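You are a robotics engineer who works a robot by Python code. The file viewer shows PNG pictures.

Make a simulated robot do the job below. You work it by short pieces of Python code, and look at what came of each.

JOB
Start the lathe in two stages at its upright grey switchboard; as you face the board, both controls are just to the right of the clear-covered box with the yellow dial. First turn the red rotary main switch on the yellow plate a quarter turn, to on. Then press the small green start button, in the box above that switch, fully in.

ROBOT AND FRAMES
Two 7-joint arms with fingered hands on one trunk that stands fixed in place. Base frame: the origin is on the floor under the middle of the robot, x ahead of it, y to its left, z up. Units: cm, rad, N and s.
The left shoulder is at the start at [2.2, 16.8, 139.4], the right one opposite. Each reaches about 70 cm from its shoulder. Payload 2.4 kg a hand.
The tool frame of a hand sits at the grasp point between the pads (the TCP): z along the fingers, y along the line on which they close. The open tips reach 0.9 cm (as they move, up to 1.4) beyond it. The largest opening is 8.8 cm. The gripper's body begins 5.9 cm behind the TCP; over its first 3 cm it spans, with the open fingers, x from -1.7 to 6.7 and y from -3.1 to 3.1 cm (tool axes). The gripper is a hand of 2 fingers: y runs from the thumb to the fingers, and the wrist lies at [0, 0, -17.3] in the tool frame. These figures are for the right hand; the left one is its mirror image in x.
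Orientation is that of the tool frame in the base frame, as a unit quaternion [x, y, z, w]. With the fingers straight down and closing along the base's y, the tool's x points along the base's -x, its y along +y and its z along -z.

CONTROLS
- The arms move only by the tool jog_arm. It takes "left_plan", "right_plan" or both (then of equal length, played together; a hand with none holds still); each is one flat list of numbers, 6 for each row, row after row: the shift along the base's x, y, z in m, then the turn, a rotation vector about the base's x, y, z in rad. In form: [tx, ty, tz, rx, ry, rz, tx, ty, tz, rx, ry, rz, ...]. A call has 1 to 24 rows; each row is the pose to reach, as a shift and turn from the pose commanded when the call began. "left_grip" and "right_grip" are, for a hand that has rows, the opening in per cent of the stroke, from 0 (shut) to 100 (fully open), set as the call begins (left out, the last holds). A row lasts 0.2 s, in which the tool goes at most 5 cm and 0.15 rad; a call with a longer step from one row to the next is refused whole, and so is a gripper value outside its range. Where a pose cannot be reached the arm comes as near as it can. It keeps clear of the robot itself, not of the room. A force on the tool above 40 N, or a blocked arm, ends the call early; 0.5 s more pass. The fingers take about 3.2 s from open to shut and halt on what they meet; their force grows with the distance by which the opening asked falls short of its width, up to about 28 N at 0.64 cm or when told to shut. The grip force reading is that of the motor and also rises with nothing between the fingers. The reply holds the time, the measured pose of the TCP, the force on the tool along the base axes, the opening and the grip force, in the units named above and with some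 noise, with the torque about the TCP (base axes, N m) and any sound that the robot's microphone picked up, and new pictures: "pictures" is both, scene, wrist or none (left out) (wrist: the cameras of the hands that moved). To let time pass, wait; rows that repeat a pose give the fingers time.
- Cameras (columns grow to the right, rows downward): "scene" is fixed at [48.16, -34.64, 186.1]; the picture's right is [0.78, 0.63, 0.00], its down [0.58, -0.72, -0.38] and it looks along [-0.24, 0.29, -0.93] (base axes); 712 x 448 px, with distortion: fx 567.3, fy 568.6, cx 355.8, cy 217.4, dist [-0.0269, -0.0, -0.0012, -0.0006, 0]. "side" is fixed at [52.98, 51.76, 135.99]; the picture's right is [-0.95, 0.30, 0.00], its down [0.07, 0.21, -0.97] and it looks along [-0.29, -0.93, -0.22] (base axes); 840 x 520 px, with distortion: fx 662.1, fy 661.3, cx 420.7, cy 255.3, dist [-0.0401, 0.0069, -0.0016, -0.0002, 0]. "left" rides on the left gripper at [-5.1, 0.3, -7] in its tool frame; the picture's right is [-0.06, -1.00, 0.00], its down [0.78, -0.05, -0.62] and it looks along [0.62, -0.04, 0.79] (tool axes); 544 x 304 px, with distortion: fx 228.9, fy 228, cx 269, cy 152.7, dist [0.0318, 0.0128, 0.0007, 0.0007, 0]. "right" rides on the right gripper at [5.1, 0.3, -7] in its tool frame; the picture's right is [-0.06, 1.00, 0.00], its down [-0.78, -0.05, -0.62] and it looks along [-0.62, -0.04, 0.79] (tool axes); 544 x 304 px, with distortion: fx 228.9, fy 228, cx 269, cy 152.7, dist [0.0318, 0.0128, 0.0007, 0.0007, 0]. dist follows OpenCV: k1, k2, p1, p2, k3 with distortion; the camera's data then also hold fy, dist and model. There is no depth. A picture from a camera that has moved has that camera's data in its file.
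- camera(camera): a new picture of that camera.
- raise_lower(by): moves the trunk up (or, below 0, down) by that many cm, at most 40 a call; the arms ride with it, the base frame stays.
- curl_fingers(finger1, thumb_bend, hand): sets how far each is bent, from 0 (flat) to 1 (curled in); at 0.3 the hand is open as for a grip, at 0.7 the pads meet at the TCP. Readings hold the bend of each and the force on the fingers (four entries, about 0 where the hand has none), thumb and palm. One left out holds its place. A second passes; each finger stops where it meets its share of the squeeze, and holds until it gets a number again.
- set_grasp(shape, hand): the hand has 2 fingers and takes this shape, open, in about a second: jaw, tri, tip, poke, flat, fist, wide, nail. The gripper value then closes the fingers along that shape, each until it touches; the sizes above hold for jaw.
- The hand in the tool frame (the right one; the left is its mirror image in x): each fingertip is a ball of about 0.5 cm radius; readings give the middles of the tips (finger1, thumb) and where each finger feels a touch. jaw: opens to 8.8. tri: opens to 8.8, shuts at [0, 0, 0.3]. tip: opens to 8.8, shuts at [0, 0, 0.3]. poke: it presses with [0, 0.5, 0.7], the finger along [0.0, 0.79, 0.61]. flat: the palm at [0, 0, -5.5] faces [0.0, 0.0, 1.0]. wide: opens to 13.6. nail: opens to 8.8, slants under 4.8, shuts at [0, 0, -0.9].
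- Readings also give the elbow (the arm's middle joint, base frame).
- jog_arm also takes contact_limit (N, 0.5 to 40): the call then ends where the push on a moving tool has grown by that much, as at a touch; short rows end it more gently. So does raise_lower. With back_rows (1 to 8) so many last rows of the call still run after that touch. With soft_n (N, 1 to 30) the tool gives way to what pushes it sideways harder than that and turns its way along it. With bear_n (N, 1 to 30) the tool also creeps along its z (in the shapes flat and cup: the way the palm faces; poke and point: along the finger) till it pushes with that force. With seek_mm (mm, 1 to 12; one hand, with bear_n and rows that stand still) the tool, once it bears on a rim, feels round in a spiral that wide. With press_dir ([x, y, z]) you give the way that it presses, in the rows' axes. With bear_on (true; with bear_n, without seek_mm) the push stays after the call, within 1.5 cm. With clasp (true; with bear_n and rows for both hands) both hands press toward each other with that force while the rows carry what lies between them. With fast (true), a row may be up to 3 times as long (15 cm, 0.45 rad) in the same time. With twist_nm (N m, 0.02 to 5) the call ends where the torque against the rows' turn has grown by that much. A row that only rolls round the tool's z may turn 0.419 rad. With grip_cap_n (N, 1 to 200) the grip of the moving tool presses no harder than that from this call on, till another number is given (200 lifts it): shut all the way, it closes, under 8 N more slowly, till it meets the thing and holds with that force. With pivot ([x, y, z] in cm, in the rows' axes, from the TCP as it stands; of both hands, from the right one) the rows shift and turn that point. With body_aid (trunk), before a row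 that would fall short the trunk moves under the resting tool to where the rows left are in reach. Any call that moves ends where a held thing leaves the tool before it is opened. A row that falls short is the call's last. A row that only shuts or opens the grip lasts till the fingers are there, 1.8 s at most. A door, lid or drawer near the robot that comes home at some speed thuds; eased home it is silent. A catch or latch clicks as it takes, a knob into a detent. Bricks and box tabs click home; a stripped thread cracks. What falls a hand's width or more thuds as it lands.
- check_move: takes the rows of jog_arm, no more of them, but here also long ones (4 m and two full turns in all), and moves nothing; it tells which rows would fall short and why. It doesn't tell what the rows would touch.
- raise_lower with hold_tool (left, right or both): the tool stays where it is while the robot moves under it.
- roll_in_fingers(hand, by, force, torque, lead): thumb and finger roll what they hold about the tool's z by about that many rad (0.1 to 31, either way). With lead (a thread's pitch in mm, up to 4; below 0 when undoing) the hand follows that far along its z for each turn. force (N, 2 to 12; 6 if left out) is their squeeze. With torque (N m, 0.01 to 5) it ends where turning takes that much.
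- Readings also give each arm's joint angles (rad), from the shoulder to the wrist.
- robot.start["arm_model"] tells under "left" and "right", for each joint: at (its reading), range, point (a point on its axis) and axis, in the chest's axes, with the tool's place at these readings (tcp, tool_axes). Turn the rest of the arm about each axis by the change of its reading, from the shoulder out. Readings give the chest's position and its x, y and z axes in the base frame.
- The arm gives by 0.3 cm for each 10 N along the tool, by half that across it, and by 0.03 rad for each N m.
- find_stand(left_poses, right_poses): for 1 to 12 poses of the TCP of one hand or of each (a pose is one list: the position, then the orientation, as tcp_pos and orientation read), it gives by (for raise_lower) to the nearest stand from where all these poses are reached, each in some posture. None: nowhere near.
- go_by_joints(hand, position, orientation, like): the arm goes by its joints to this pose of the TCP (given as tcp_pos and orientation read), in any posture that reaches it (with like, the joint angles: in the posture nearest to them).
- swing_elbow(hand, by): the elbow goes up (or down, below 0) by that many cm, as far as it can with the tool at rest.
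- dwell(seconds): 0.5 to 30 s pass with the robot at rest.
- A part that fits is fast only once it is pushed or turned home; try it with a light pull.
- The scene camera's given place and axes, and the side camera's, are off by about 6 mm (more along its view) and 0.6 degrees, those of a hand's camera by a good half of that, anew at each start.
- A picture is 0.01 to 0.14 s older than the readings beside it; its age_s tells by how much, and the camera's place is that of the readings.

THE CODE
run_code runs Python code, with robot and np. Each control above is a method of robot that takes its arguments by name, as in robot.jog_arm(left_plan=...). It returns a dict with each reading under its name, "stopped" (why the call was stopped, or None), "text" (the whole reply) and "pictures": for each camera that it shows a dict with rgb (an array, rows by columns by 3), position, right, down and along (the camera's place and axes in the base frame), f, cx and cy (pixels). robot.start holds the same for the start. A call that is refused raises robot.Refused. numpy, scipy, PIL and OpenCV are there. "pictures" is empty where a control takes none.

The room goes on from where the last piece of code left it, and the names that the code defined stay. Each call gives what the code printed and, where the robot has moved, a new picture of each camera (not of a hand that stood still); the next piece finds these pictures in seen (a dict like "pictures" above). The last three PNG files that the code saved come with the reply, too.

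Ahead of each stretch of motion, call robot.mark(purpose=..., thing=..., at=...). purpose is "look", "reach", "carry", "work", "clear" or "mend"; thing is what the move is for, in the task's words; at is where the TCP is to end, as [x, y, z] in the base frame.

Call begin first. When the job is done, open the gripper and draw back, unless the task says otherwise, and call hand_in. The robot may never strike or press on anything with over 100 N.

Request:
begin()

```text
The code runs in /workdir/runs/start0.
clock: 0.0
left_tcp_pos: [35.73, 0.69, 136.85]
left_orientation: [-0.002, 1.0, 0.001, 0.0]
left_wrist_force: [0.5, 0.2, 0.1]
left_moment: [0.0, 0.0, -0.03]
left_finger_gap: 8.77
left_finger_force: 0.1
left_shape: jaw
left_bend: [0.3, 0.3]
left_finger forces: [0.0, 0.1, 0.1, 0.1, 0.0, 0.0]
left_fingertips: [[-0.07, 4.96, 0.22], [0.04, -5.03, 0.3]]
left_joint angles: [2.004, 0.363, -1.576, 1.628, -1.166, 1.689, -0.281]
left_elbow: [26.13, 23.97, 150.21]
right_tcp_pos: [26.52, -27.82, 130.71]
right_orientation: [0.0, 1.0, 0.001, -0.002]
right_wrist_force: [0.1, 0.1, 0.2]
right_moment: [0.02, 0.02, -0.01]
right_finger_gap: 8.81
right_finger_force: 0.1
right_shape: jaw
right_bend: [0.3, 0.3]
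right_finger forces: [0.0, 0.1, 0.0, 0.0, 0.1, 0.0]
right_fingertips: [[0.02, 4.96, 0.45], [0.07, -4.91, 0.26]]
right_joint angles: [0.953, 1.347, -0.501, 2.241, -1.386, 2.005, 2.433]
right_elbow: [9.24, -42.81, 137.02]
trunk travel left (down, up): [-62.3, 22.7]
chest position: [0.54, -0.11, 139.42]
chest axes: [[0.9999, 0.0002, -0.0111], [-0.0002, 1.0, 0.0013], [0.0111, -0.0012, 0.9999]]
at 0 s; pictures: scene, right, left, side
```

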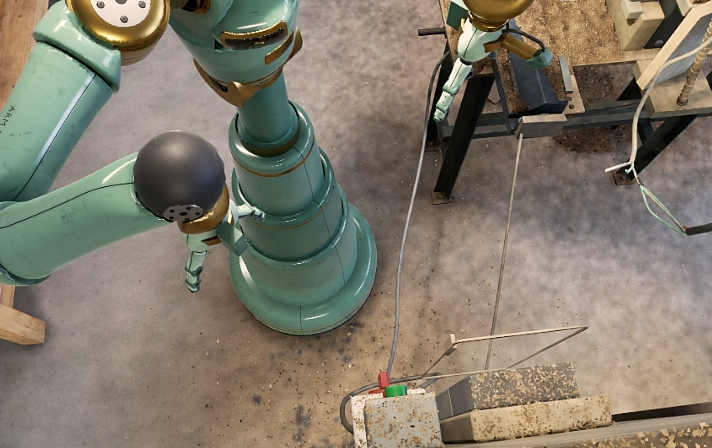

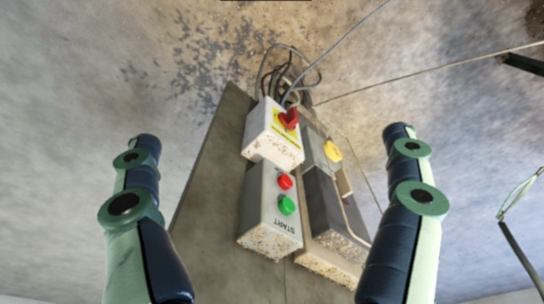

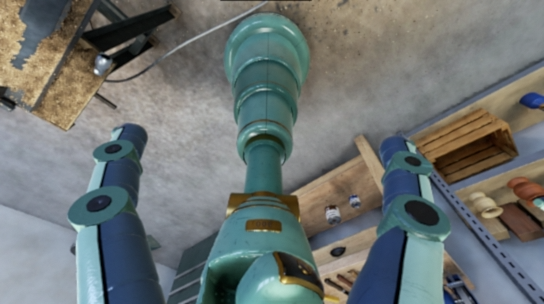

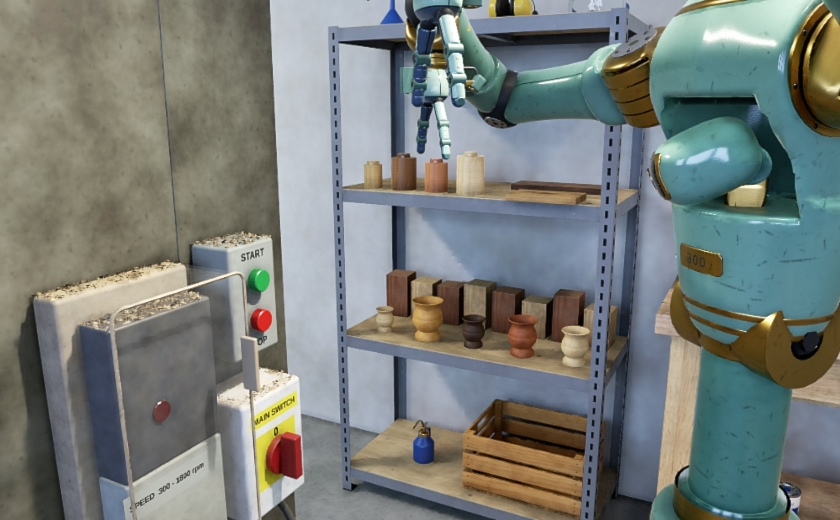

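```python
from PIL import Image
import cv2, json
S=robot.start
print(S.keys())
for k,v in S['pictures'].items():
    print(k,{a:b for a,b in v.items() if a!='rgb'})
    Image.fromarray(v['rgb']).save(f'{k}0.png')
print(S['arm_model'])
def crop(p,box,s,name):
    im=Image.fromarray(p['rgb']).crop(box); im=im.resize((im.width*s,im.height*s),Image.BICUBIC); im.save(name)
P=S['pictures']
crop(P['side'],(170,220,330,520),4,'a.png')
crop(P['right'],(220,70,370,290),5,'b.png')
crop(P['scene'],(320,320,620,448),4,'c.png')
```

```text
dict_keys(['stopped', 'text', 'clock', 'left_tcp_pos', 'left_orientation', 'left_wrist_force', 'left_moment', 'left_finger_gap', 'left_finger_force', 'left_shape', 'left_bend', 'left_finger forces', 'left_fingertips', 'left_joint angles', 'left_elbow', 'right_tcp_pos', 'right_orientation', 'right_wrist_force', 'right_moment', 'right_finger_gap', 'right_finger_force', 'right_shape', 'right_bend', 'right_finger forces', 'right_fingertips', 'right_joint angles', 'right_elbow', 'trunk travel left (down, up)', 'chest position', 'chest axes', 'pictures', 'arm_model'])
scene {'position': array([ 48.16, -34.64, 186.1 ]), 'right': array([0.7782, 0.628 , 0.    ]), 'down': array([ 0.5818, -0.721 , -0.3764]), 'along': array([-0.2364,  0.293 , -0.9264]), 'f': 567.3, 'cx': 355.8, 'cy': 217.4, 'fy': 568.6, 'dist': array([-0.0269, -0.    , -0.0012, -0.0006,  0.    ]), 'model': 'radial', 'age_s': 0.034}
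right {'position': array([ 21.44, -27.5 , 137.7 ]), 'right': array([6.040e-02, 9.982e-01, 6.000e-04]), 'down': array([ 0.7849, -0.0479,  0.6177]), 'along': array([ 0.6167, -0.0368, -0.7864]), 'f': 228.9, 'cx': 269.0, 'cy': 152.7, 'fy': 228.0, 'dist': array([0.0318, 0.0128, 0.0007, 0.0007, 0.    ]), 'model': 'radial', 'age_s': 0.042}
left {'position': array([ 40.88,   0.97, 143.9 ]), 'right': array([ 6.220e-02, -9.981e-01,  4.000e-04]), 'down': array([-0.7848, -0.0487,  0.6178]), 'along': array([-0.6167, -0.0388, -0.7863]), 'f': 228.9, 'cx': 269.0, 'cy': 152.7, 'fy': 228.0, 'dist': array([0.0318, 0.0128, 0.0007, 0.0007, 0.    ]), 'model': 'radial', 'age_s': 0.045}
side {'position': array([ 52.98,  51.76, 135.99]), 'right': array([-0.9531,  0.3025,  0.    ]), 'down': array([ 0.0675,  0.2128, -0.9748]), 'along': array([-0.2949, -0.9291, -0.2232]), 'f': 662.1, 'cx': 420.7, 'cy': 255.3, 'fy': 661.3, 'dist': array([-0.0401,  0.0069, -0.0016, -0.0002,  0.    ]), 'model': 'radial', 'age_s': 0.036}
{'left': {'at': [2.00399, 0.36268, -1.57656, 1.62857, -1.16588, 1.68878, -0.28082], 'range': [[-1.15192, 2.96706], [-0.40143, 2.56563], [-2.56563, 2.56563], [0.03491, 2.51327], [-2.86234, 2.86234], [-2.00713, 2.00713], [-3.00197, 3.00197]], 'point': [[1.61, 10.55, 0.02], [1.61, 16.96, 0.02], [8.48, 19.84, 3.22], [25.42, 23.99, 11.08], [29.98, 17.2, 13.17], [34.64, 1.02, 15.25], [34.72, 1.01, 9.75]], 'axis': [[0.0, -1.0, 0.0013], [-0.4224, 0.0011, 0.9064], [-0.8475, -0.3553, -0.3944], [0.4205, 0.0043, -0.9073], [-0.2746, 0.9537, -0.1228], [0.9605, 0.2781, 0.0123], [-0.0132, 0.0014, 0.9999]], 'slides': [False, False, False, False, False, False, False], 'tcp': [34.87, 0.99, -2.06], 'tool_axes': [[-0.9999, -0.001, -0.0132], [-0.0009, 1.0, -0.0014], [0.0132, -0.0014, -0.9999]]}, 'right': {'at':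 [0.9526, 1.34774, -0.50143, 2.24118, -1.38492, 2.00538, 2.43351], 'range': [[-1.15192, 2.96706], [-0.40143, 2.56563], [-2.56563, 2.56563], [0.03491, 2.51327], [-2.86234, 2.86234], [-2.00713, 2.00713], [-3.00197, 3.00197]], 'point': [[1.61, -10.2, 0.05], [1.61, -16.61, 0.06], [3.07, -24.52, -0.97], [8.93, -42.69, -2.14], [15.51, -39.1, 1.76], [25.43, -27.39, 9.02], [25.5, -27.4, 3.52]], 'axis': [[0.0, -1.0, 0.0013], [-0.5772, -0.001, -0.8166], [0.1806, -0.9754, -0.1264], [-0.4208, -0.1928, 0.8864], [0.5844, 0.6897, 0.4275], [-0.7596, 0.6503, -0.0108], [0.0128, -0.0016, -0.9999]], 'slides': [False, False, False, False, False, False, False], 'tcp': [25.65, -27.42, -8.29], 'tool_axes': [[-0.9999, -0.0001, -0.0128], [-0.0001, 1.0, -0.0016], [0.0128, -0.0016, -0.9999]]}}
at 0 s; pictures: a.png, b.png, c.png
```

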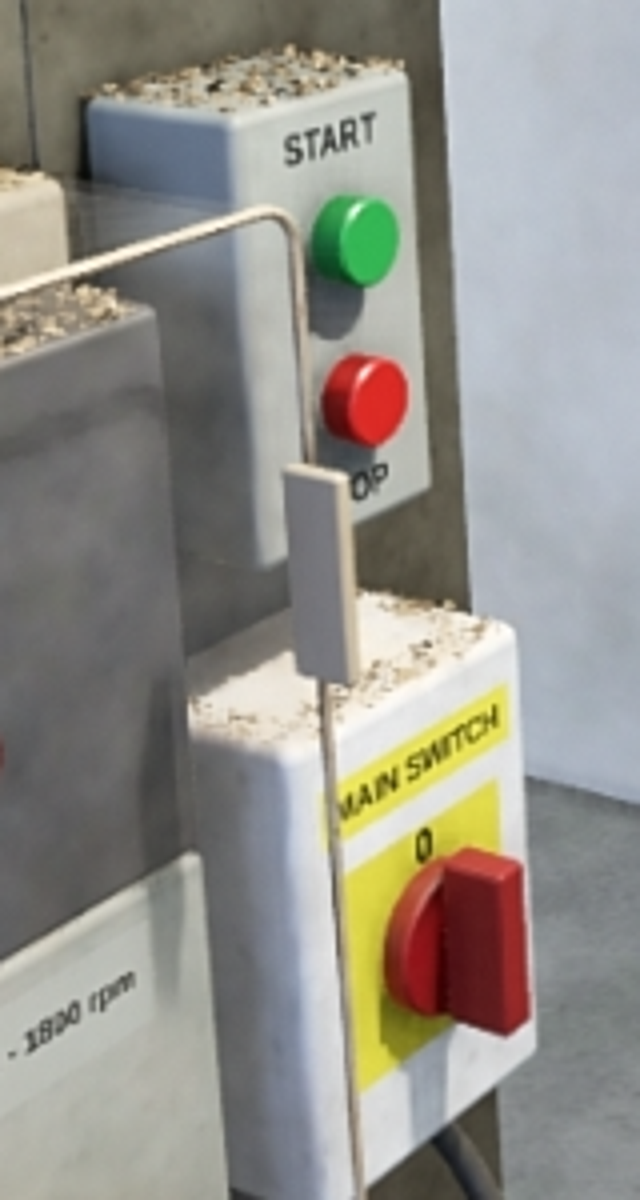

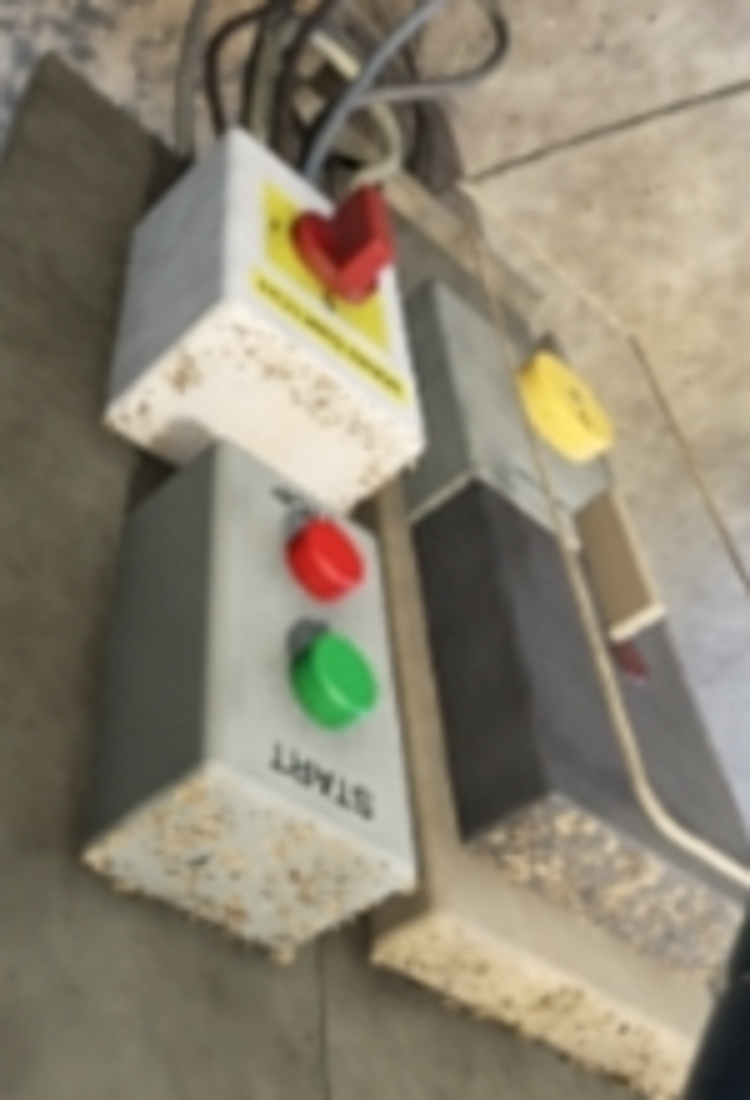

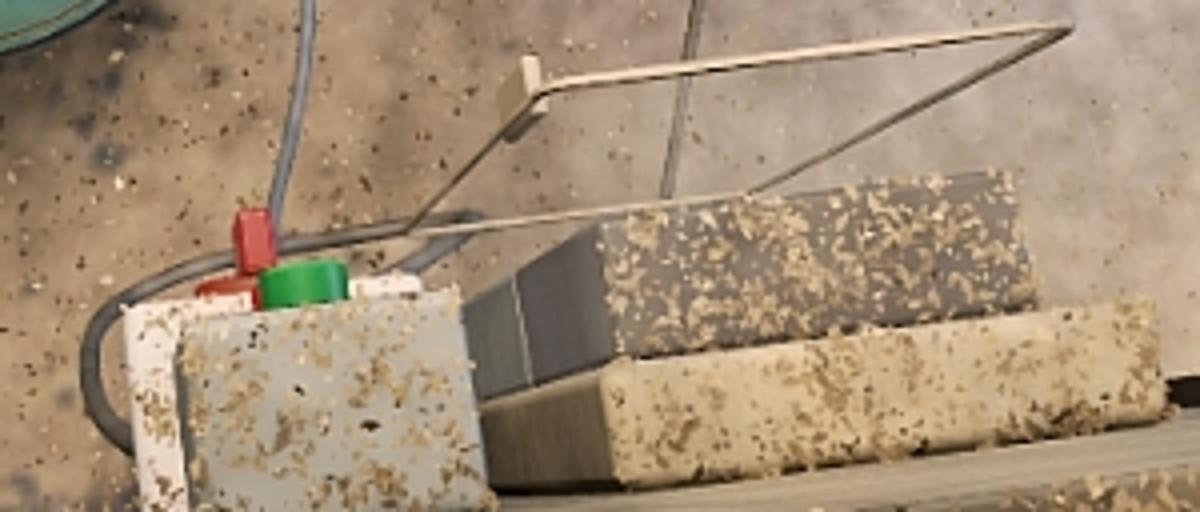

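```python
from PIL import ImageDraw
def K(p): return np.array([[p['f'],0,p['cx']],[0,p.get('fy',p['f']),p['cy']],[0,0,1.]])
def Rc(p): return np.array([p['right'],p['down'],p['along']])
def ray(p,uv):
    n=cv2.undistortPoints(np.array([[uv]],float),K(p),np.array(p['dist'],float))[0,0]
    d=Rc(p).T@np.array([n[0],n[1],1]); return np.array(p['position'],float),d/np.linalg.norm(d)
def proj(p,X):
    X=np.atleast_2d(np.array(X,float)); Y=(X-p['position'])@Rc(p).T
    return cv2.projectPoints(Y,np.zeros(3),np.zeros(3),K(p),np.array(p['dist'],float))[0][:,0]
def tri(obs):
    A=np.zeros((3,3));b=np.zeros(3);rs=[ray(p,uv) for p,uv in obs]
    for o,d in rs:
        M=np.eye(3)-np.outer(d,d);A+=M;b+=M@o
    X=np.linalg.solve(A,b)
    return X.round(2),[round(float(np.linalg.norm(np.cross(X-o,d))),2) for o,d in rs]
def gcrop(p,box,s,name,step=10,pts=None):
    im=Image.fromarray(p['rgb']).crop(box); im=im.resize((im.width*s,im.height*s),Image.LANCZOS)
    d=ImageDraw.Draw(im)
    for x in range((box[0]//step+1)*step,box[2],step):
        X=(x+.5-box[0])*s; d.line([(X,0),(X,8)],fill='cyan'); d.text((X+2,8),str(x),fill='cyan')
    for y in range((box[1]//step+1)*step,box[3],step):
        Y=(y+.5-box[1])*s; d.line([(0,Y),(8,Y)],fill='cyan'); d.text((10,Y-4),str(y),fill='cyan')
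    if pts is not None:
        for u,v in pts:
            X=(u+.5-box[0])*s;Y=(v+.5-box[1])*s; d.ellipse([X-2,Y-2,X+2,Y+2],fill='blue')
    im.save(name)
gcrop(P['side'],(235,365,315,505),8,'a.png')
gcrop(P['right'],(235,88,315,178),12,'b.png')
gcrop(P['scene'],(340,360,460,448),9,'c.png')
```

```text
at 0 s; pictures: a.png, b.png, c.png
```

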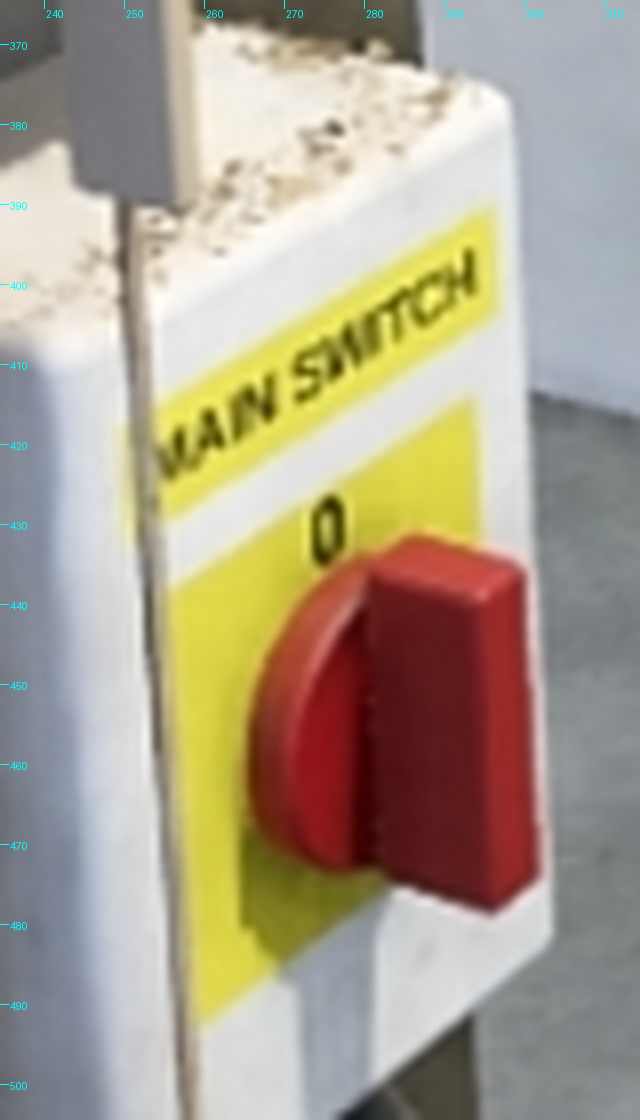

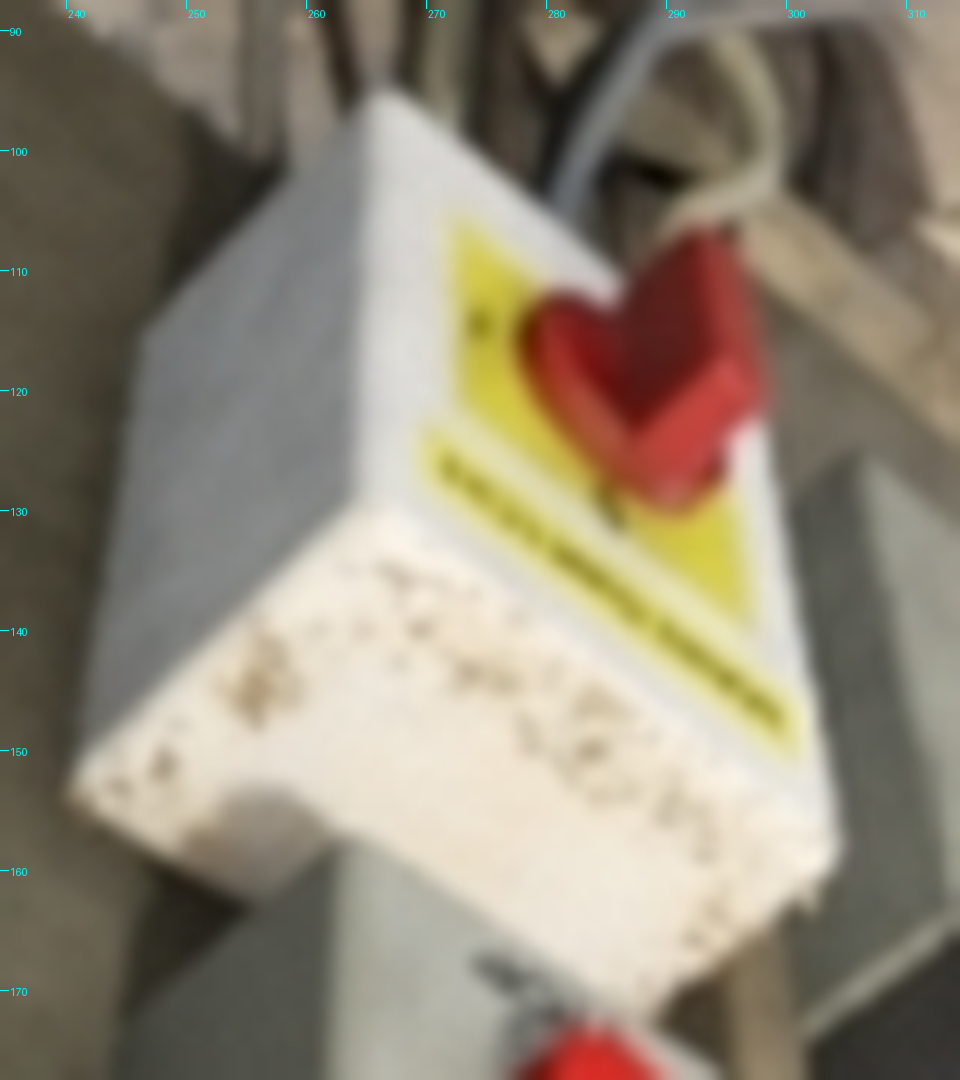

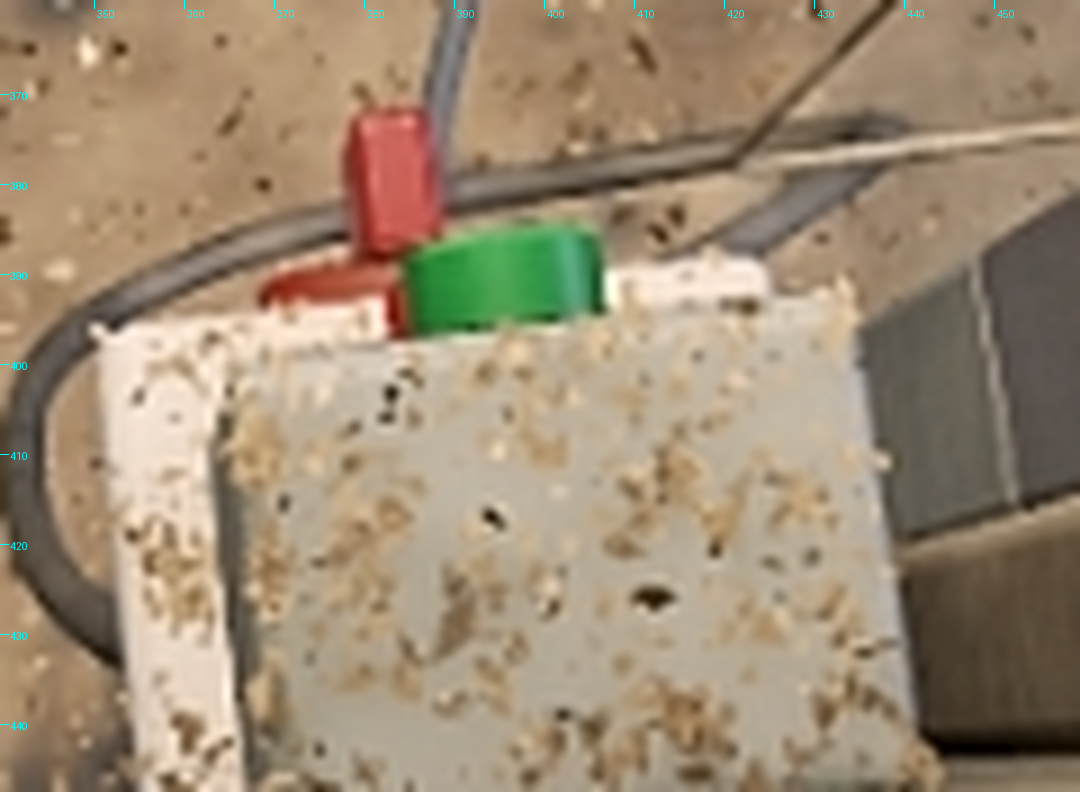

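```python
sd,rt,sc=P['side'],P['right'],P['scene']
pts={
'handle top front':[(sd,(297.5,437)),(rt,(297,118.7)),(sc,(382.7,371.7))],
'handle bot front':[(sd,(299.2,476.5)),(rt,(294,106.5))],
'handle top back':[(sd,(283.5,433.5)),(rt,(289,126)),(sc,(384.3,387.5))],
'wbox TR':[(sd,(298,376)),(rt,(264.5,129)),(sc,(350.5,396))],
'wbox TL':[(sd,(243,408)),(rt,(304.5,158.5)),(sc,(424.5,388))],
'wbox BR':[(sd,(303.5,482)),(rt,(266,94.5))],
'yel TR':[(sd,(293.7,414)),(rt,(273,121))],
'yel TL':[(sd,(254.5,438.5)),(rt,(297.5,140.5))],
'lab TR':[(sd,(296.3,390)),(rt,(269,126.5))],
'zero':[(sd,(275.4,431)),(rt,(285,129.5))],
'green':[(sd,(262.5,279.7)),(rt,(289,205))],
'red':[(sd,(265.2,319.7)),(rt,(287,181.5))],
'gbox TR':[(sd,(271,237.5)),(rt,(261,222)),(sc,(365,399))],
'gbox TL':[(sd,(228,248.5)),(rt,(302.5,246.5)),(sc,(434.5,392))],
'cover TR':[(sd,(242,273)),(sc,(454,342))],
'cover TL':[(sd,(112,312)),(sc,(587,326))],
'dark TR':[(sd,(208,296)),(rt,(330,228)),(sc,(470,375))],
}
for k,v in pts.items(): print(k,*tri(v), tri(v[:2])[0] if len(v)>2 else '', tri(v[1:])[0] if len(v)>2 else '')
def onz(p,uv,z):
    o,d=ray(p,uv); return o+d*(z-o[2])/d[2]
for a,b,z in [((350.5,396),(424.5,388),100),((454,342),(587,326),115),((476,441.5),(611,423.5),113),((470,375),(574,362),113)]:
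    A,B=onz(sc,a,z),onz(sc,b,z); print(A,B,np.degrees(np.arctan2(*(B-A)[1::-1])))
for a,b,z in [((264.5,129),(304.5,158.5),100),((261,222),(302.5,246.5),117)]:
    A,B=onz(rt,a,z),onz(rt,b,z); print(A,B,np.degrees(np.arctan2(*(B-A)[1::-1])))
gcrop(P['side'],(180,225,300,355),8,'a.png')
gcrop(P['right'],(230,160,320,270),10,'b.png')
gcrop(P['side'],(20,220,320,520),3,'c.png',step=20)
```

```text
handle top front [ 44.96 -23.34  96.29] [0.21, 0.38, 0.45] [ 45.19 -23.11  96.29] [ 44.64 -23.5   97.49]
handle bot front [ 45.21 -23.25  90.76] [0.14, 0.14]  
handle top back [ 46.57 -24.99  96.21] [0.23, 0.45, 0.46] [ 46.78 -24.73  96.23] [ 46.26 -25.14  97.44]
wbox TR [ 43.74 -29.71 101.6 ] [0.26, 0.31, 0.45] [ 44.02 -29.65 101.51] [ 43.38 -29.74 102.71]
wbox TL [ 51.22 -22.13 101.65] [0.22, 0.34, 0.36] [ 51.44 -22.   101.62] [ 50.85 -22.3  102.6 ]
wbox BR [ 44.03 -29.51  86.05] [0.16, 0.16]  
yel TR [ 45.01 -28.05  97.01] [0.15, 0.15]  
yel TL [ 50.28 -23.    96.94] [0.11, 0.11]  
lab TR [ 44.44 -28.83  99.96] [0.16, 0.16]  
zero [ 47.65 -25.6   96.25] [0.18, 0.18]  
green [ 48.13 -26.12 115.88] [0.27, 0.27]  
red [ 48.15 -26.08 110.95] [0.35, 0.35]  
gbox TR [ 46.16 -30.05 120.09] [0.28, 0.19, 0.34] [ 46.44 -30.01 120.01] [ 45.85 -30.05 120.52]
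gbox TL [ 51.63 -24.63 120.29] [0.28, 0.32, 0.22] [ 51.82 -24.6  120.25] [ 51.39 -24.71 120.79]
cover TR [ 50.24 -18.36 118.58] [0.29, 0.29]  
cover TL [ 61.57  -6.84 118.8 ] [0.28, 0.28]  
dark TR [ 54.03 -19.73 116.12] [0.19, 0.18, 0.24] [ 54.22 -19.67 116.09] [ 53.76 -19.83 116.5 ]
[ 43.19992862 -29.71193616 100.        ] [ 50.93596804 -22.04120576 100.        ] 44.757125647539915
[ 50.03691783 -17.48193681 115.        ] [ 62.0337691   -5.32024979 115.        ] 45.390927877786986
[ 59.07739316 -25.07433824 113.        ] [ 70.88938791 -13.06104012 113.        ] 45.48408887995058
[ 54.04083386 -19.10016288 113.        ] [ 63.46981448  -9.52106778 113.        ] 45.452478569050776
[ 45.10442727 -29.78029264 100.        ] [ 53.04281952 -21.79498945 100.        ] 45.16879193701213
[ 50.87563415 -30.47495112 117.        ] [ 58.10368037 -24.06779757 117.        ] 41.55472709033866
at 0 s; pictures: a.png, b.png, c.png
```

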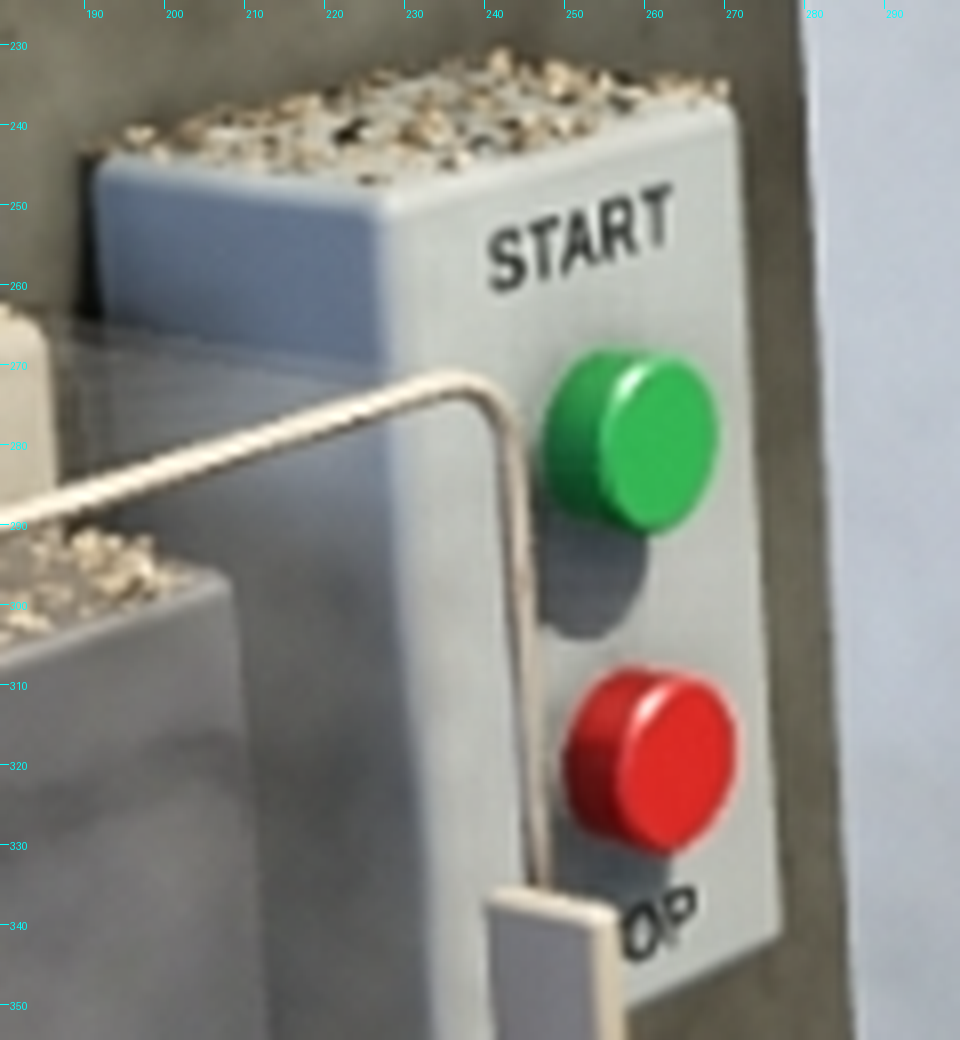

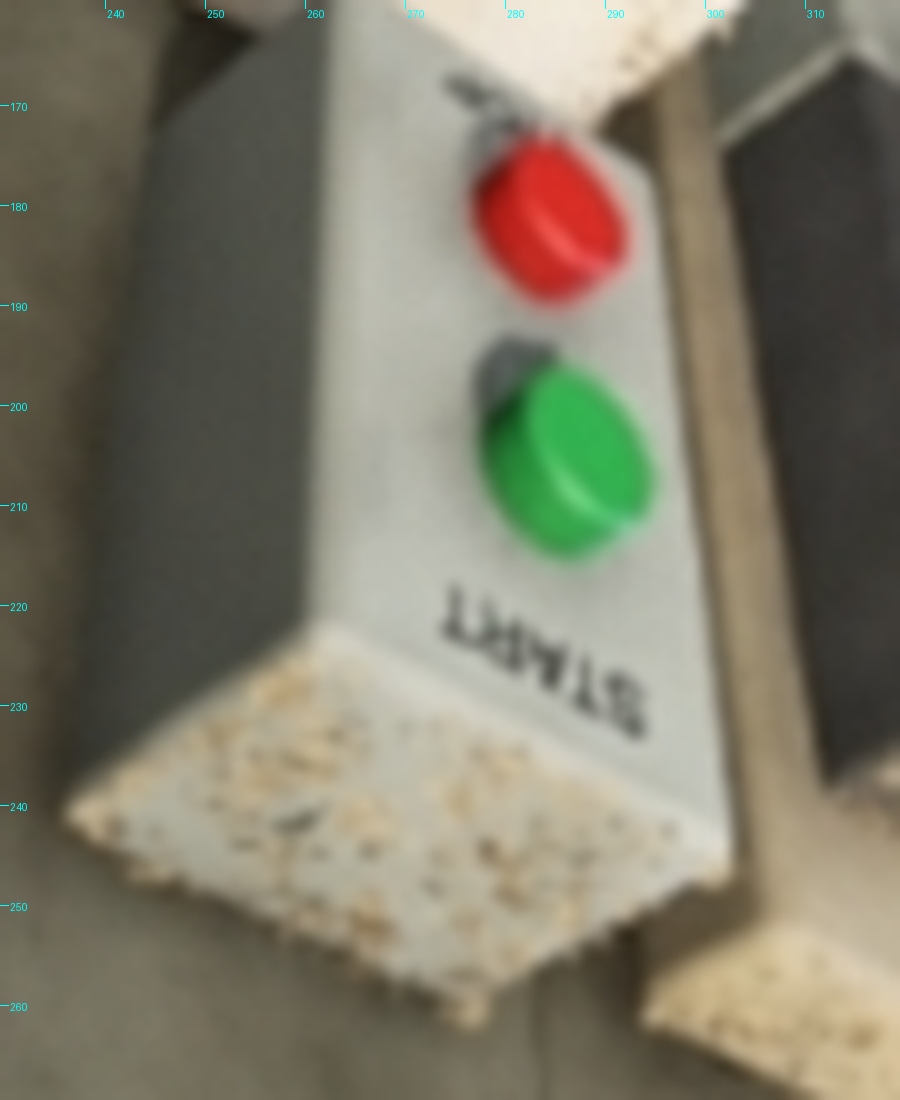

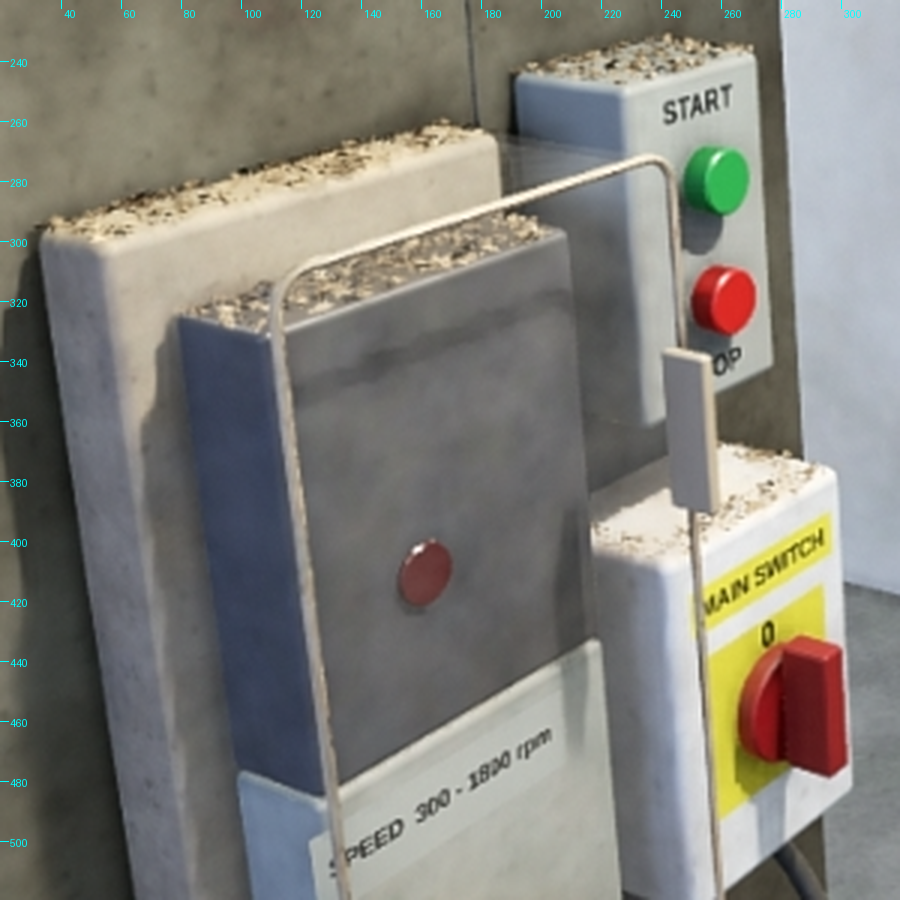

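```python
from scipy.spatial.transform import Rotation as Rot, Slerp
from scipy.optimize import least_squares
a=np.radians(45.3); U=np.array([np.cos(a),np.sin(a),0]); N=np.array([np.sin(a),-np.cos(a),0]); Z=np.array([0,0,1.])
H=np.array([45.05,-23.25,93.5]); G=np.array([48.0,-26.2,115.9])
R0=Rot.from_matrix(np.array([-Z,U,N]).T); R1=Rot.from_rotvec(N*np.pi/2)*R0
def pose(p,R): return [float(x) for x in p]+[float(x) for x in R.as_quat()]
LP=[pose(H-7*N,R0),pose(H+1.2*N,R0),pose(H+1.2*N,R1),pose(H-4*N,R1),pose(G-5*N,R1),pose(G+N,R1)]
print(robot.find_stand(left_poses=LP)['text'])
AM=S['arm_model']
def fk(side,q):
    m=AM[side]; T=np.eye(4); pts=[]
    for i in range(7):
        p=np.array(m['point'][i]); ax=np.array(m['axis'][i]); ax=ax/np.linalg.norm(ax)
        pts.append((T@np.r_[p,1])[:3])
        R=Rot.from_rotvec(ax*(q[i]-m['at'][i])).as_matrix(); M=np.eye(4); M[:3,:3]=R; M[:3,3]=p-R@p; T=T@M
    return (T@np.r_[m['tcp'],1])[:3], T[:3,:3]@np.array(m['tool_axes']).T, np.array(pts)
CA=np.array(S['chest axes']).T; CP=np.array(S['chest position'])
def ik(side,p,R,q0,dz):
    rg=np.array(AM[side]['range']); c=CP+[0,0,dz]
    def f(q):
        t,M,_=fk(side,q); return np.r_[CA@t+c-p,30*Rot.from_matrix(CA@M@R.as_matrix().T).as_rotvec(),0.05*(q-q0)]
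    r=least_squares(f,q0,bounds=(rg[:,0],rg[:,1])); return r.x,np.linalg.norm(r.fun[:6]),CA@fk(side,r.x)[2][3]+c
np.set_printoptions(precision=2,suppress=True)
for dz in (-20,-25,-30):
    q=np.array(S['left_joint angles']); p0=np.array(S['left_tcp_pos'])+[0,0,dz]; Rp=Rot.from_quat(S['left_orientation'])
    print(dz)
    for ps in LP:
        p1=np.array(ps[:3]);Rn=Rot.from_quat(ps[3:]); sl=Slerp([0,1],Rot.concatenate([Rp,Rn]))
        for t in np.linspace(0,1,9)[1:]:
            q,e,el=ik('left',p0+(p1-p0)*t,sl(t),q,dz)
        print(q,round(e,2),el); p0,Rp=p1,Rn
```

```text
by: -40.0
-20
[ 1.86 -0.4  -2.38  1.67 -2.86  1.15  0.83] 13.8 [ 25.91   4.55 124.23]
[ 1.62 -0.4  -2.27  1.09 -2.86  0.67  0.46] 13.54 [ 26.27   4.36 118.56]
[ 1.62 -0.4  -2.27  1.09 -2.86  0.67 -1.11] 13.54 [ 26.27   4.36 118.55]
[ 1.8  -0.4  -2.37  1.5  -2.86  1.01 -0.83] 13.75 [ 26.13   4.52 122.83]
[ 2.3  -0.4  -2.31  1.54 -2.86  0.83 -0.57] 5.29 [ 21.43   4.42 134.01]
[ 1.98 -0.4  -2.16  1.06 -2.86  0.55 -0.98] 4.61 [ 24.85   4.19 127.37]
-25
[ 2.   -0.4  -2.36  1.76 -2.86  1.18  0.9 ] 11.62 [ 25.     4.5  122.44]
[ 1.77 -0.4  -2.28  1.24 -2.86  0.77  0.59] 11.53 [ 26.12   4.37 117.31]
[ 1.77 -0.4  -2.28  1.24 -2.86  0.77 -0.98] 11.53 [ 26.12   4.37 117.31]
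[ 1.93 -0.4  -2.34  1.59 -2.86  1.05 -0.75] 11.62 [ 25.43   4.48 121.04]
[ 1.22 -0.08 -1.04  1.55 -2.86  0.79 -2.41] 2.77 [ 27.74  12.38 106.44]
[ 1.33 -0.27 -1.07  1.11 -2.86  0.56 -2.41] 2.1 [ 27.15   7.44 109.43]
-30
[ 2.13 -0.4  -2.33  1.82 -2.86  1.18  0.98] 9.52 [ 23.64   4.46 120.54]
[ 1.91 -0.4  -2.28  1.32 -2.86  0.81  0.68] 9.52 [ 25.53   4.37 115.45]
[ 1.9  -0.4  -2.28  1.32 -2.86  0.81 -0.89] 9.52 [ 25.53   4.37 115.45]
[ 2.07 -0.4  -2.33  1.66 -2.86  1.06 -0.68] 9.56 [ 24.32   4.45 119.1 ]
[ 1.67 -0.   -1.41  1.54 -2.86  0.78 -1.82] 0.7 [ 29.04  14.12 112.32]
[ 1.69 -0.21 -1.46  1.11 -2.86  0.56 -1.82] 0.19 [ 27.84   8.62 112.73]
at 0 s; pictures: scene, side
```

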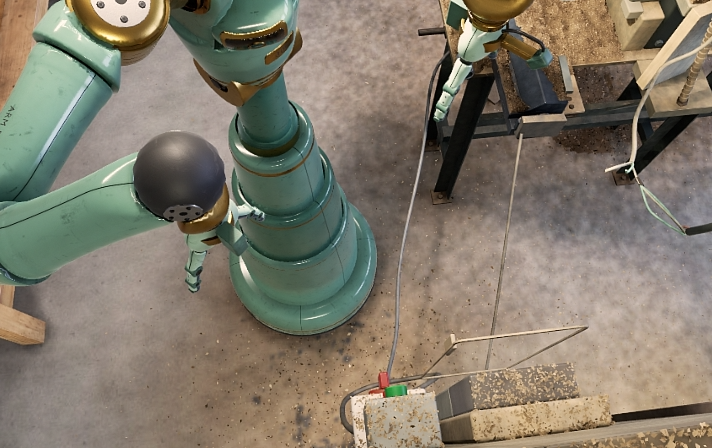

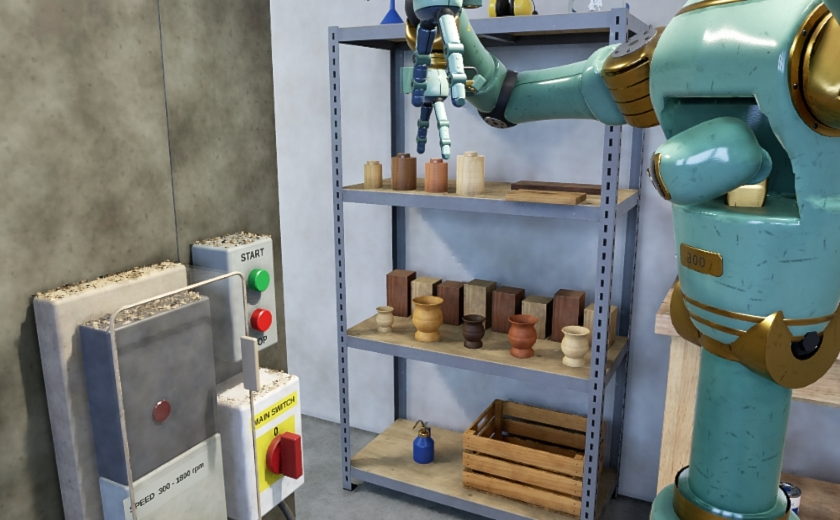

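```python
print(robot.find_stand(right_poses=LP)['text'])
def ik2(side,p,R,q0,dz,w=0.3):
    rg=np.array(AM[side]['range']); c=CP+[0,0,dz]; mid=rg.mean(1); hw=(rg[:,1]-rg[:,0])/2
    def f(q):
        t,M,_=fk(side,q); return np.r_[CA@t+c-p,30*Rot.from_matrix(CA@M@R.as_matrix().T).as_rotvec(),0.3*(q-q0),w*((q-mid)/hw)**4]
    r=least_squares(f,np.clip(q0,rg[:,0]+1e-4,rg[:,1]-1e-4),bounds=(rg[:,0],rg[:,1])); return r.x,np.linalg.norm(r.fun[:6]),CA@fk(side,r.x)[2][3]+c
def sim(side,PS,dz):
    q=np.array(S[side+'_joint angles']); p0=np.array(S[side+'_tcp_pos'])+[0,0,dz]; Rp=Rot.from_quat(S[side+'_orientation'])
    print(side,dz)
    for ps in PS:
        p1=np.array(ps[:3]);Rn=Rot.from_quat(ps[3:]); sl=Slerp([0,1],Rot.concatenate([Rp,Rn])); em=0
        for t in np.linspace(0,1,9)[1:]:
            q,e,el=ik2(side,p0+(p1-p0)*t,sl(t),q,dz); em=max(em,e)
        print(q,round(e,2),round(em,2),el); p0,Rp=p1,Rn
for dz in (-10,-15,-22,-30): sim('right',LP,dz)
```

```text
by: -20.0
right -10
[ 1.14  0.56 -1.55  1.54 -2.86  1.69  3.  ] 26.1 26.1 [ 24.22 -28.81 119.17]
[ 1.09 -0.07 -1.68  0.03 -2.86  0.93  3.  ] 22.06 25.81 [ 25.6  -12.16 116.48]
[ 0.26  0.05 -0.3   1.03 -1.63 -1.06  1.94] 0.0 26.72 [ 11.32 -17.16 103.86]
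[ 0.18  0.11 -0.54  1.19 -1.48 -1.26  1.87] 0.0 0.0 [  8.99 -18.26 103.18]
[ 0.29  0.17 -0.37  1.96 -1.1  -1.32  0.97] 0.0 0.0 [ 12.08 -20.3  104.39]
[ 0.39  0.23 -0.28  1.79 -0.99 -1.21  1.02] 0.0 0.0 [ 14.58 -22.1  105.88]
right -15
[ 1.2   0.67 -1.49  1.81 -2.86  1.84  3.  ] 24.05 24.05 [ 23.47 -31.45 116.23]
[ 1.22  0.69 -1.52  1.5  -2.86  1.53  3.  ] 21.91 23.79 [ 23.29 -31.89 116.58]
[ 0.19  0.05 -0.25  1.33 -1.53 -1.01  1.67] 0.0 25.55 [  9.54 -17.3   98.29]
[ 0.12  0.13 -0.49  1.46 -1.43 -1.25  1.64] 0.0 0.0 [  7.61 -18.96  97.91]
[ 0.39  0.13 -0.34  2.05 -1.04 -1.37  0.78] 0.0 0.0 [ 14.5  -19.39 100.38]
[ 0.48  0.2  -0.24  1.87 -0.92 -1.26  0.83] 0.0 0.0 [ 16.64 -21.46 101.94]
right -22
[ 1.3   0.75 -1.45  2.04 -2.86  2.01  3.  ] 20.65 20.65 [ 23.11 -33.06 111.72]
[ 1.32  0.8  -1.49  1.77 -2.86  1.69  3.  ] 18.92 20.43 [ 22.23 -34.3  112.28]
[ 0.17  0.03 -0.21  1.62 -1.37 -1.01  1.33] 0.0 23.72 [  9.13 -17.09  91.18]
[ 0.11  0.14 -0.45  1.75 -1.33 -1.26  1.35] 0.0 0.0 [  7.47 -19.26  90.91]
[ 0.57  0.07 -0.29  2.1  -0.97 -1.46  0.54] 0.0 0.0 [ 18.77 -17.91  95.97]
[ 0.65  0.15 -0.19  1.92 -0.85 -1.34  0.61] 0.0 0.0 [ 20.26 -20.31  97.49]
right -30
[ 1.41  0.83 -1.43  2.17 -2.86  2.01  3.  ] 16.5 16.5 [ 22.1  -34.93 106.44]
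[ 1.45  0.86 -1.48  1.95 -2.86  1.83  3.  ] 14.99 16.23 [ 21.81 -35.34 107.06]
[ 0.24  0.03 -0.2   1.86 -1.19 -1.09  0.99] 0.0 21.42 [ 11.   -16.91  83.74]
[ 0.19  0.12 -0.42  1.98 -1.21 -1.32  1.03] 0.0 0.0 [  9.5  -18.83  83.36]
[ 0.83  0.01 -0.25  2.07 -0.92 -1.56  0.32] 0.0 0.0 [ 23.73 -16.22  92.93]
[ 0.88  0.1  -0.15  1.89 -0.8  -1.43  0.4 ] 0.0 0.0 [ 24.53 -18.95  94.18]
at 0 s; pictures: scene, side
```

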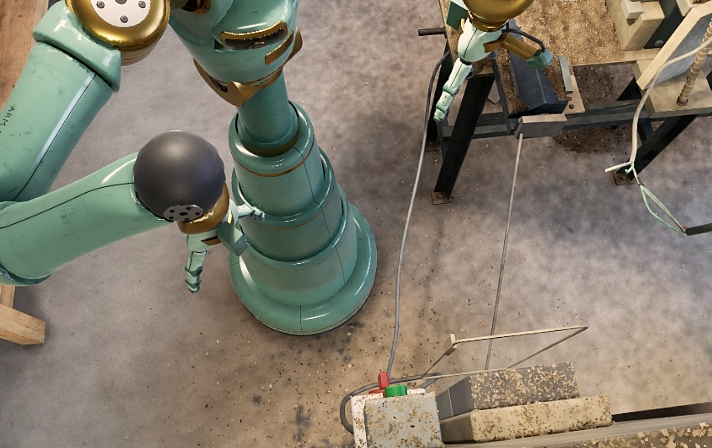

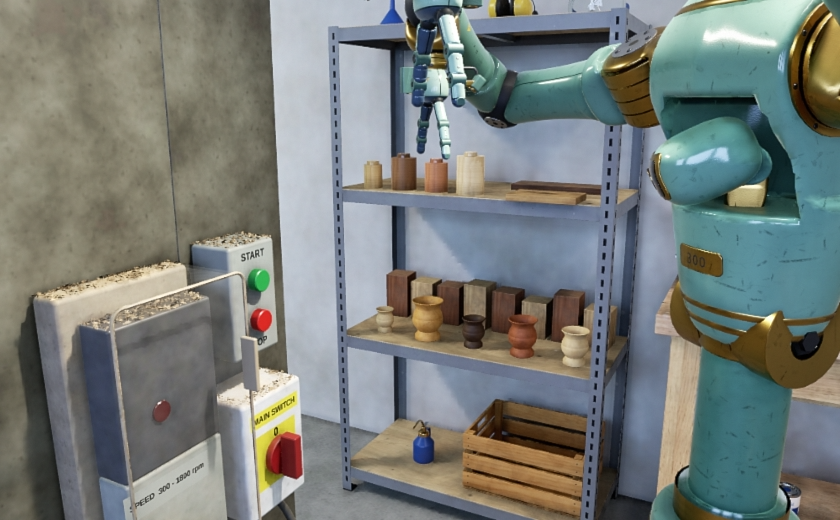

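```python
def B(p): d=np.array(p)-H; return np.array([d@U,d@N,d[2]])
def path(side,q0,q1,dz,n=10):
    c=CP+[0,0,dz]
    for t in np.linspace(0,1,n+1):
        q=q0+(q1-q0)*t; p,M,pts=fk(side,q); p=CA@p+c; pts=pts@CA.T+c
        print(round(t,2),'tcp',p,'B',B(p),'z',(CA@M)[:,2],'wr',pts[5],'el',pts[3])
Rup=Rot.from_rotvec(N*np.pi)*R0
qs=np.array(S['right_joint angles'])
for R,g in ((R0,[0.1,0.3,-0.6,1.8,-1.33,-1.3,-0.2]),(Rup,[0.1,0.3,-0.6,1.8,1.8,1.3,-0.2])):
    q,e,el=ik2('right',H-7*N,R,np.array(g),-18); print(q,e); path('right',qs,q,-18)
ql=np.array(S['left_joint angles'])
for dz in (-22,-30,-40):
    q,e,el=ik2('left',H-7*N,R0,np.array([1.2,0.1,-1.2,1.5,-0.3,-0.6,0.5]),dz); print(dz,q,e,el)
    q2=q
    for ps in LP[1:]:
        q2,e,el=ik2('left',np.array(ps[:3]),Rot.from_quat(ps[3:]),q2,dz); print('   ',q2,round(e,2),el)
```

```text
[ 0.09  0.17 -0.59  1.65 -1.37 -1.37 -0.06] 0.0022066862447947927
0.0 tcp [ 26.13 -27.51 112.83] B [-16.33 -10.45  19.33] z [ 0. -0. -1.] wr [ 26.07 -27.5  130.14] el [  9.47 -42.79 119.12]
0.1 tcp [ 30.49 -20.78 110.94] B [ -8.49 -12.09  17.44] z [ 0.1   0.35 -0.93] wr [ 28.7  -26.77 127.09] el [ 11.53 -41.74 116.5 ]
0.2 tcp [ 34.28 -14.61 110.76] B [ -1.44 -13.73  17.26] z [ 0.19  0.64 -0.74] wr [ 30.91 -25.72 123.6 ] el [ 13.09 -40.35 113.64]
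0.3 tcp [ 37.84  -9.94 111.73] B [  4.4  -14.49  18.23] z [ 0.3   0.83 -0.46] wr [ 32.62 -24.35 119.77] el [ 14.08 -38.62 110.63]
0.4 tcp [ 41.35  -7.33 112.98] B [  8.71 -13.83  19.48] z [ 0.44  0.89 -0.16] wr [ 33.76 -22.65 115.69] el [ 14.5  -36.58 107.59]
0.5 tcp [ 44.68  -6.93 113.53] B [ 11.34 -11.75  20.03] z [0.6  0.79 0.12] wr [ 34.29 -20.62 111.5 ] el [ 14.34 -34.26 104.63]
0.6 tcp [ 47.39  -8.42 112.58] B [12.19 -8.77 19.08] z [0.76 0.57 0.3 ] wr [ 34.17 -18.27 107.32] el [ 13.64 -31.69 101.88]
0.7 tcp [ 48.85 -11.15 109.73] B [11.27 -5.81 16.23] z [0.89 0.26 0.37] wr [ 33.41 -15.62 103.3 ] el [ 12.45 -28.92  99.44]
0.8 tcp [ 48.37 -14.28 105.11] B [ 8.71 -3.95 11.61] z [ 0.94 -0.09  0.32] wr [ 32.04 -12.7   99.58] el [ 10.83 -25.97  97.4 ]
0.9 tcp [ 45.48 -16.92  99.36] B [ 4.8  -4.15  5.86] z [ 0.89 -0.43  0.18] wr [30.13 -9.52 96.27] el [  8.87 -22.89  95.84]
1.0 tcp [ 40.07 -18.33  93.5 ] B [-0. -7.  0.] z [ 0.71 -0.7  -0.  ] wr [27.77 -6.15 93.5 ] el [  6.68 -19.72  94.81]
[ 0.09  0.16 -0.57  1.65  1.76  1.36 -0.06] 0.0020381843829921885
0.0 tcp [ 26.13 -27.51 112.83] B [-16.33 -10.45  19.33] z [ 0. -0. -1.] wr [ 26.07 -27.5  130.14] el [  9.47 -42.79 119.12]
0.1 tcp [ 23.54 -21.59 111.4 ] B [-13.95 -16.46  17.9 ] z [-0.3   0.3  -0.91] wr [ 28.7  -26.76 127.09] el [ 11.55 -41.74 116.49]
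0.2 tcp [ 20.74 -16.98 112.66] B [-12.64 -21.69  19.16] z [-0.59  0.5  -0.63] wr [ 30.91 -25.71 123.61] el [ 13.1  -40.33 113.6 ]
0.3 tcp [ 19.05 -14.34 115.89] B [-11.96 -24.75  22.39] z [-0.78  0.58 -0.22] wr [ 32.63 -24.34 119.78] el [ 14.1  -38.58 110.57]
0.4 tcp [ 19.39 -13.89 119.73] B [-11.4  -24.82  26.23] z [-0.83  0.51  0.23] wr [ 33.77 -22.64 115.7 ] el [ 14.51 -36.52 107.51]
0.5 tcp [ 22.08 -15.33 122.58] B [-10.53 -21.9   29.08] z [-0.71  0.31  0.64] wr [ 34.29 -20.61 111.51] el [ 14.33 -34.18 104.55]
0.6 tcp [ 26.68 -17.9  122.93] B [ -9.11 -16.82  29.43] z [-0.43  0.02  0.9 ] wr [ 34.17 -18.27 107.33] el [ 13.61 -31.59 101.79]
0.7 tcp [ 32.13 -20.51 119.86] B [ -7.14 -11.11  26.36] z [-0.07 -0.28  0.96] wr [ 33.41 -15.62 103.3 ] el [ 12.39 -28.79  99.35]
0.8 tcp [ 37.02 -22.03 113.27] B [-4.78 -6.57 19.77] z [ 0.29 -0.54  0.79] wr [ 32.04 -12.69  99.57] el [ 10.75 -25.81  97.31]
0.9 tcp [ 39.98 -21.49 103.98] B [-2.32 -4.84 10.48] z [ 0.57 -0.69  0.45] wr [30.13 -9.52 96.27] el [  8.76 -22.71  95.77]
1.0 tcp [ 40.07 -18.33  93.5 ] B [-0. -7.  0.] z [ 0.71 -0.7  -0.  ] wr [27.77 -6.15 93.5 ] el [  6.54 -19.52  94.77]
-22 [ 0.2  -0.17 -0.71  1.49  0.29 -0.18  1.29] 0.006132373272140546 [ 9.1  10.56 91.92]
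    [ 0.51 -0.36 -0.72  0.94  0.35  0.03  1.31] 0.02 [15.87  5.55 96.87]
    [ 0.5  -0.38 -0.69  0.94 -0.41  0.03  0.46] 0.02 [15.62  5.3  96.85]
    [ 0.36 -0.17 -0.83  1.32 -0.38 -0.13  0.52] 0.0 [12.96 10.26 93.38]
    [ 0.93 -0.2  -0.92  1.57  0.02 -0.77  0.59] 0.01 [ 23.99   9.45 103.06]
    [ 1.16 -0.29 -1.04  1.15  0.   -0.55  0.82] 0.01 [ 25.78   6.79 108.54]
-30 [ 0.26 -0.19 -0.72  1.73  0.09 -0.47  1.52] 0.006907163901116145 [10.62  9.85 84.57]
    [ 0.55 -0.34 -0.75  1.24 -0.05 -0.29  1.76] 0.01 [16.73  6.16 89.14]
    [ 0.84 -0.14 -1.2   1.24 -0.56 -0.42  1.26] 0.0 [22.4  10.52 92.45]
    [ 0.79  0.04 -1.26  1.57 -0.5  -0.57  1.22] 0.0 [21.88 15.36 90.8 ]
    [ 1.43 -0.07 -1.17  1.54  0.22 -0.85  1.02] 0.01 [ 28.82  12.53 106.51]
    [ 1.55 -0.24 -1.25  1.12  0.25 -0.6   1.07] 0.01 [ 27.84   7.99 109.52]
-40 [ 0.5  -0.21 -0.76  1.89  0.02 -0.82  1.74] 0.006816585035418922 [16.17  9.24 77.43]
    [ 0.8  -0.28 -0.85  1.42 -0.04 -0.6   2.02] 0.01 [21.53  7.37 82.9 ]
    [ 1.25 -0.07 -1.4   1.42 -0.19 -0.67  1.36] 0.0 [27.66 12.36 91.22]
    [ 1.21  0.09 -1.41  1.73 -0.18 -0.82  1.34] 0.0 [27.69 16.51 90.16]
    [ 1.8  -0.07 -1.21  1.37  0.55 -0.8   1.04] 0.01 [ 28.04  12.35 106.38]
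    [ 1.89 -0.29 -1.31  0.88  0.71 -0.54  0.93] 0.02 [ 25.88   6.59 107.83]
at 0 s; pictures: none, as the robot has not moved
```

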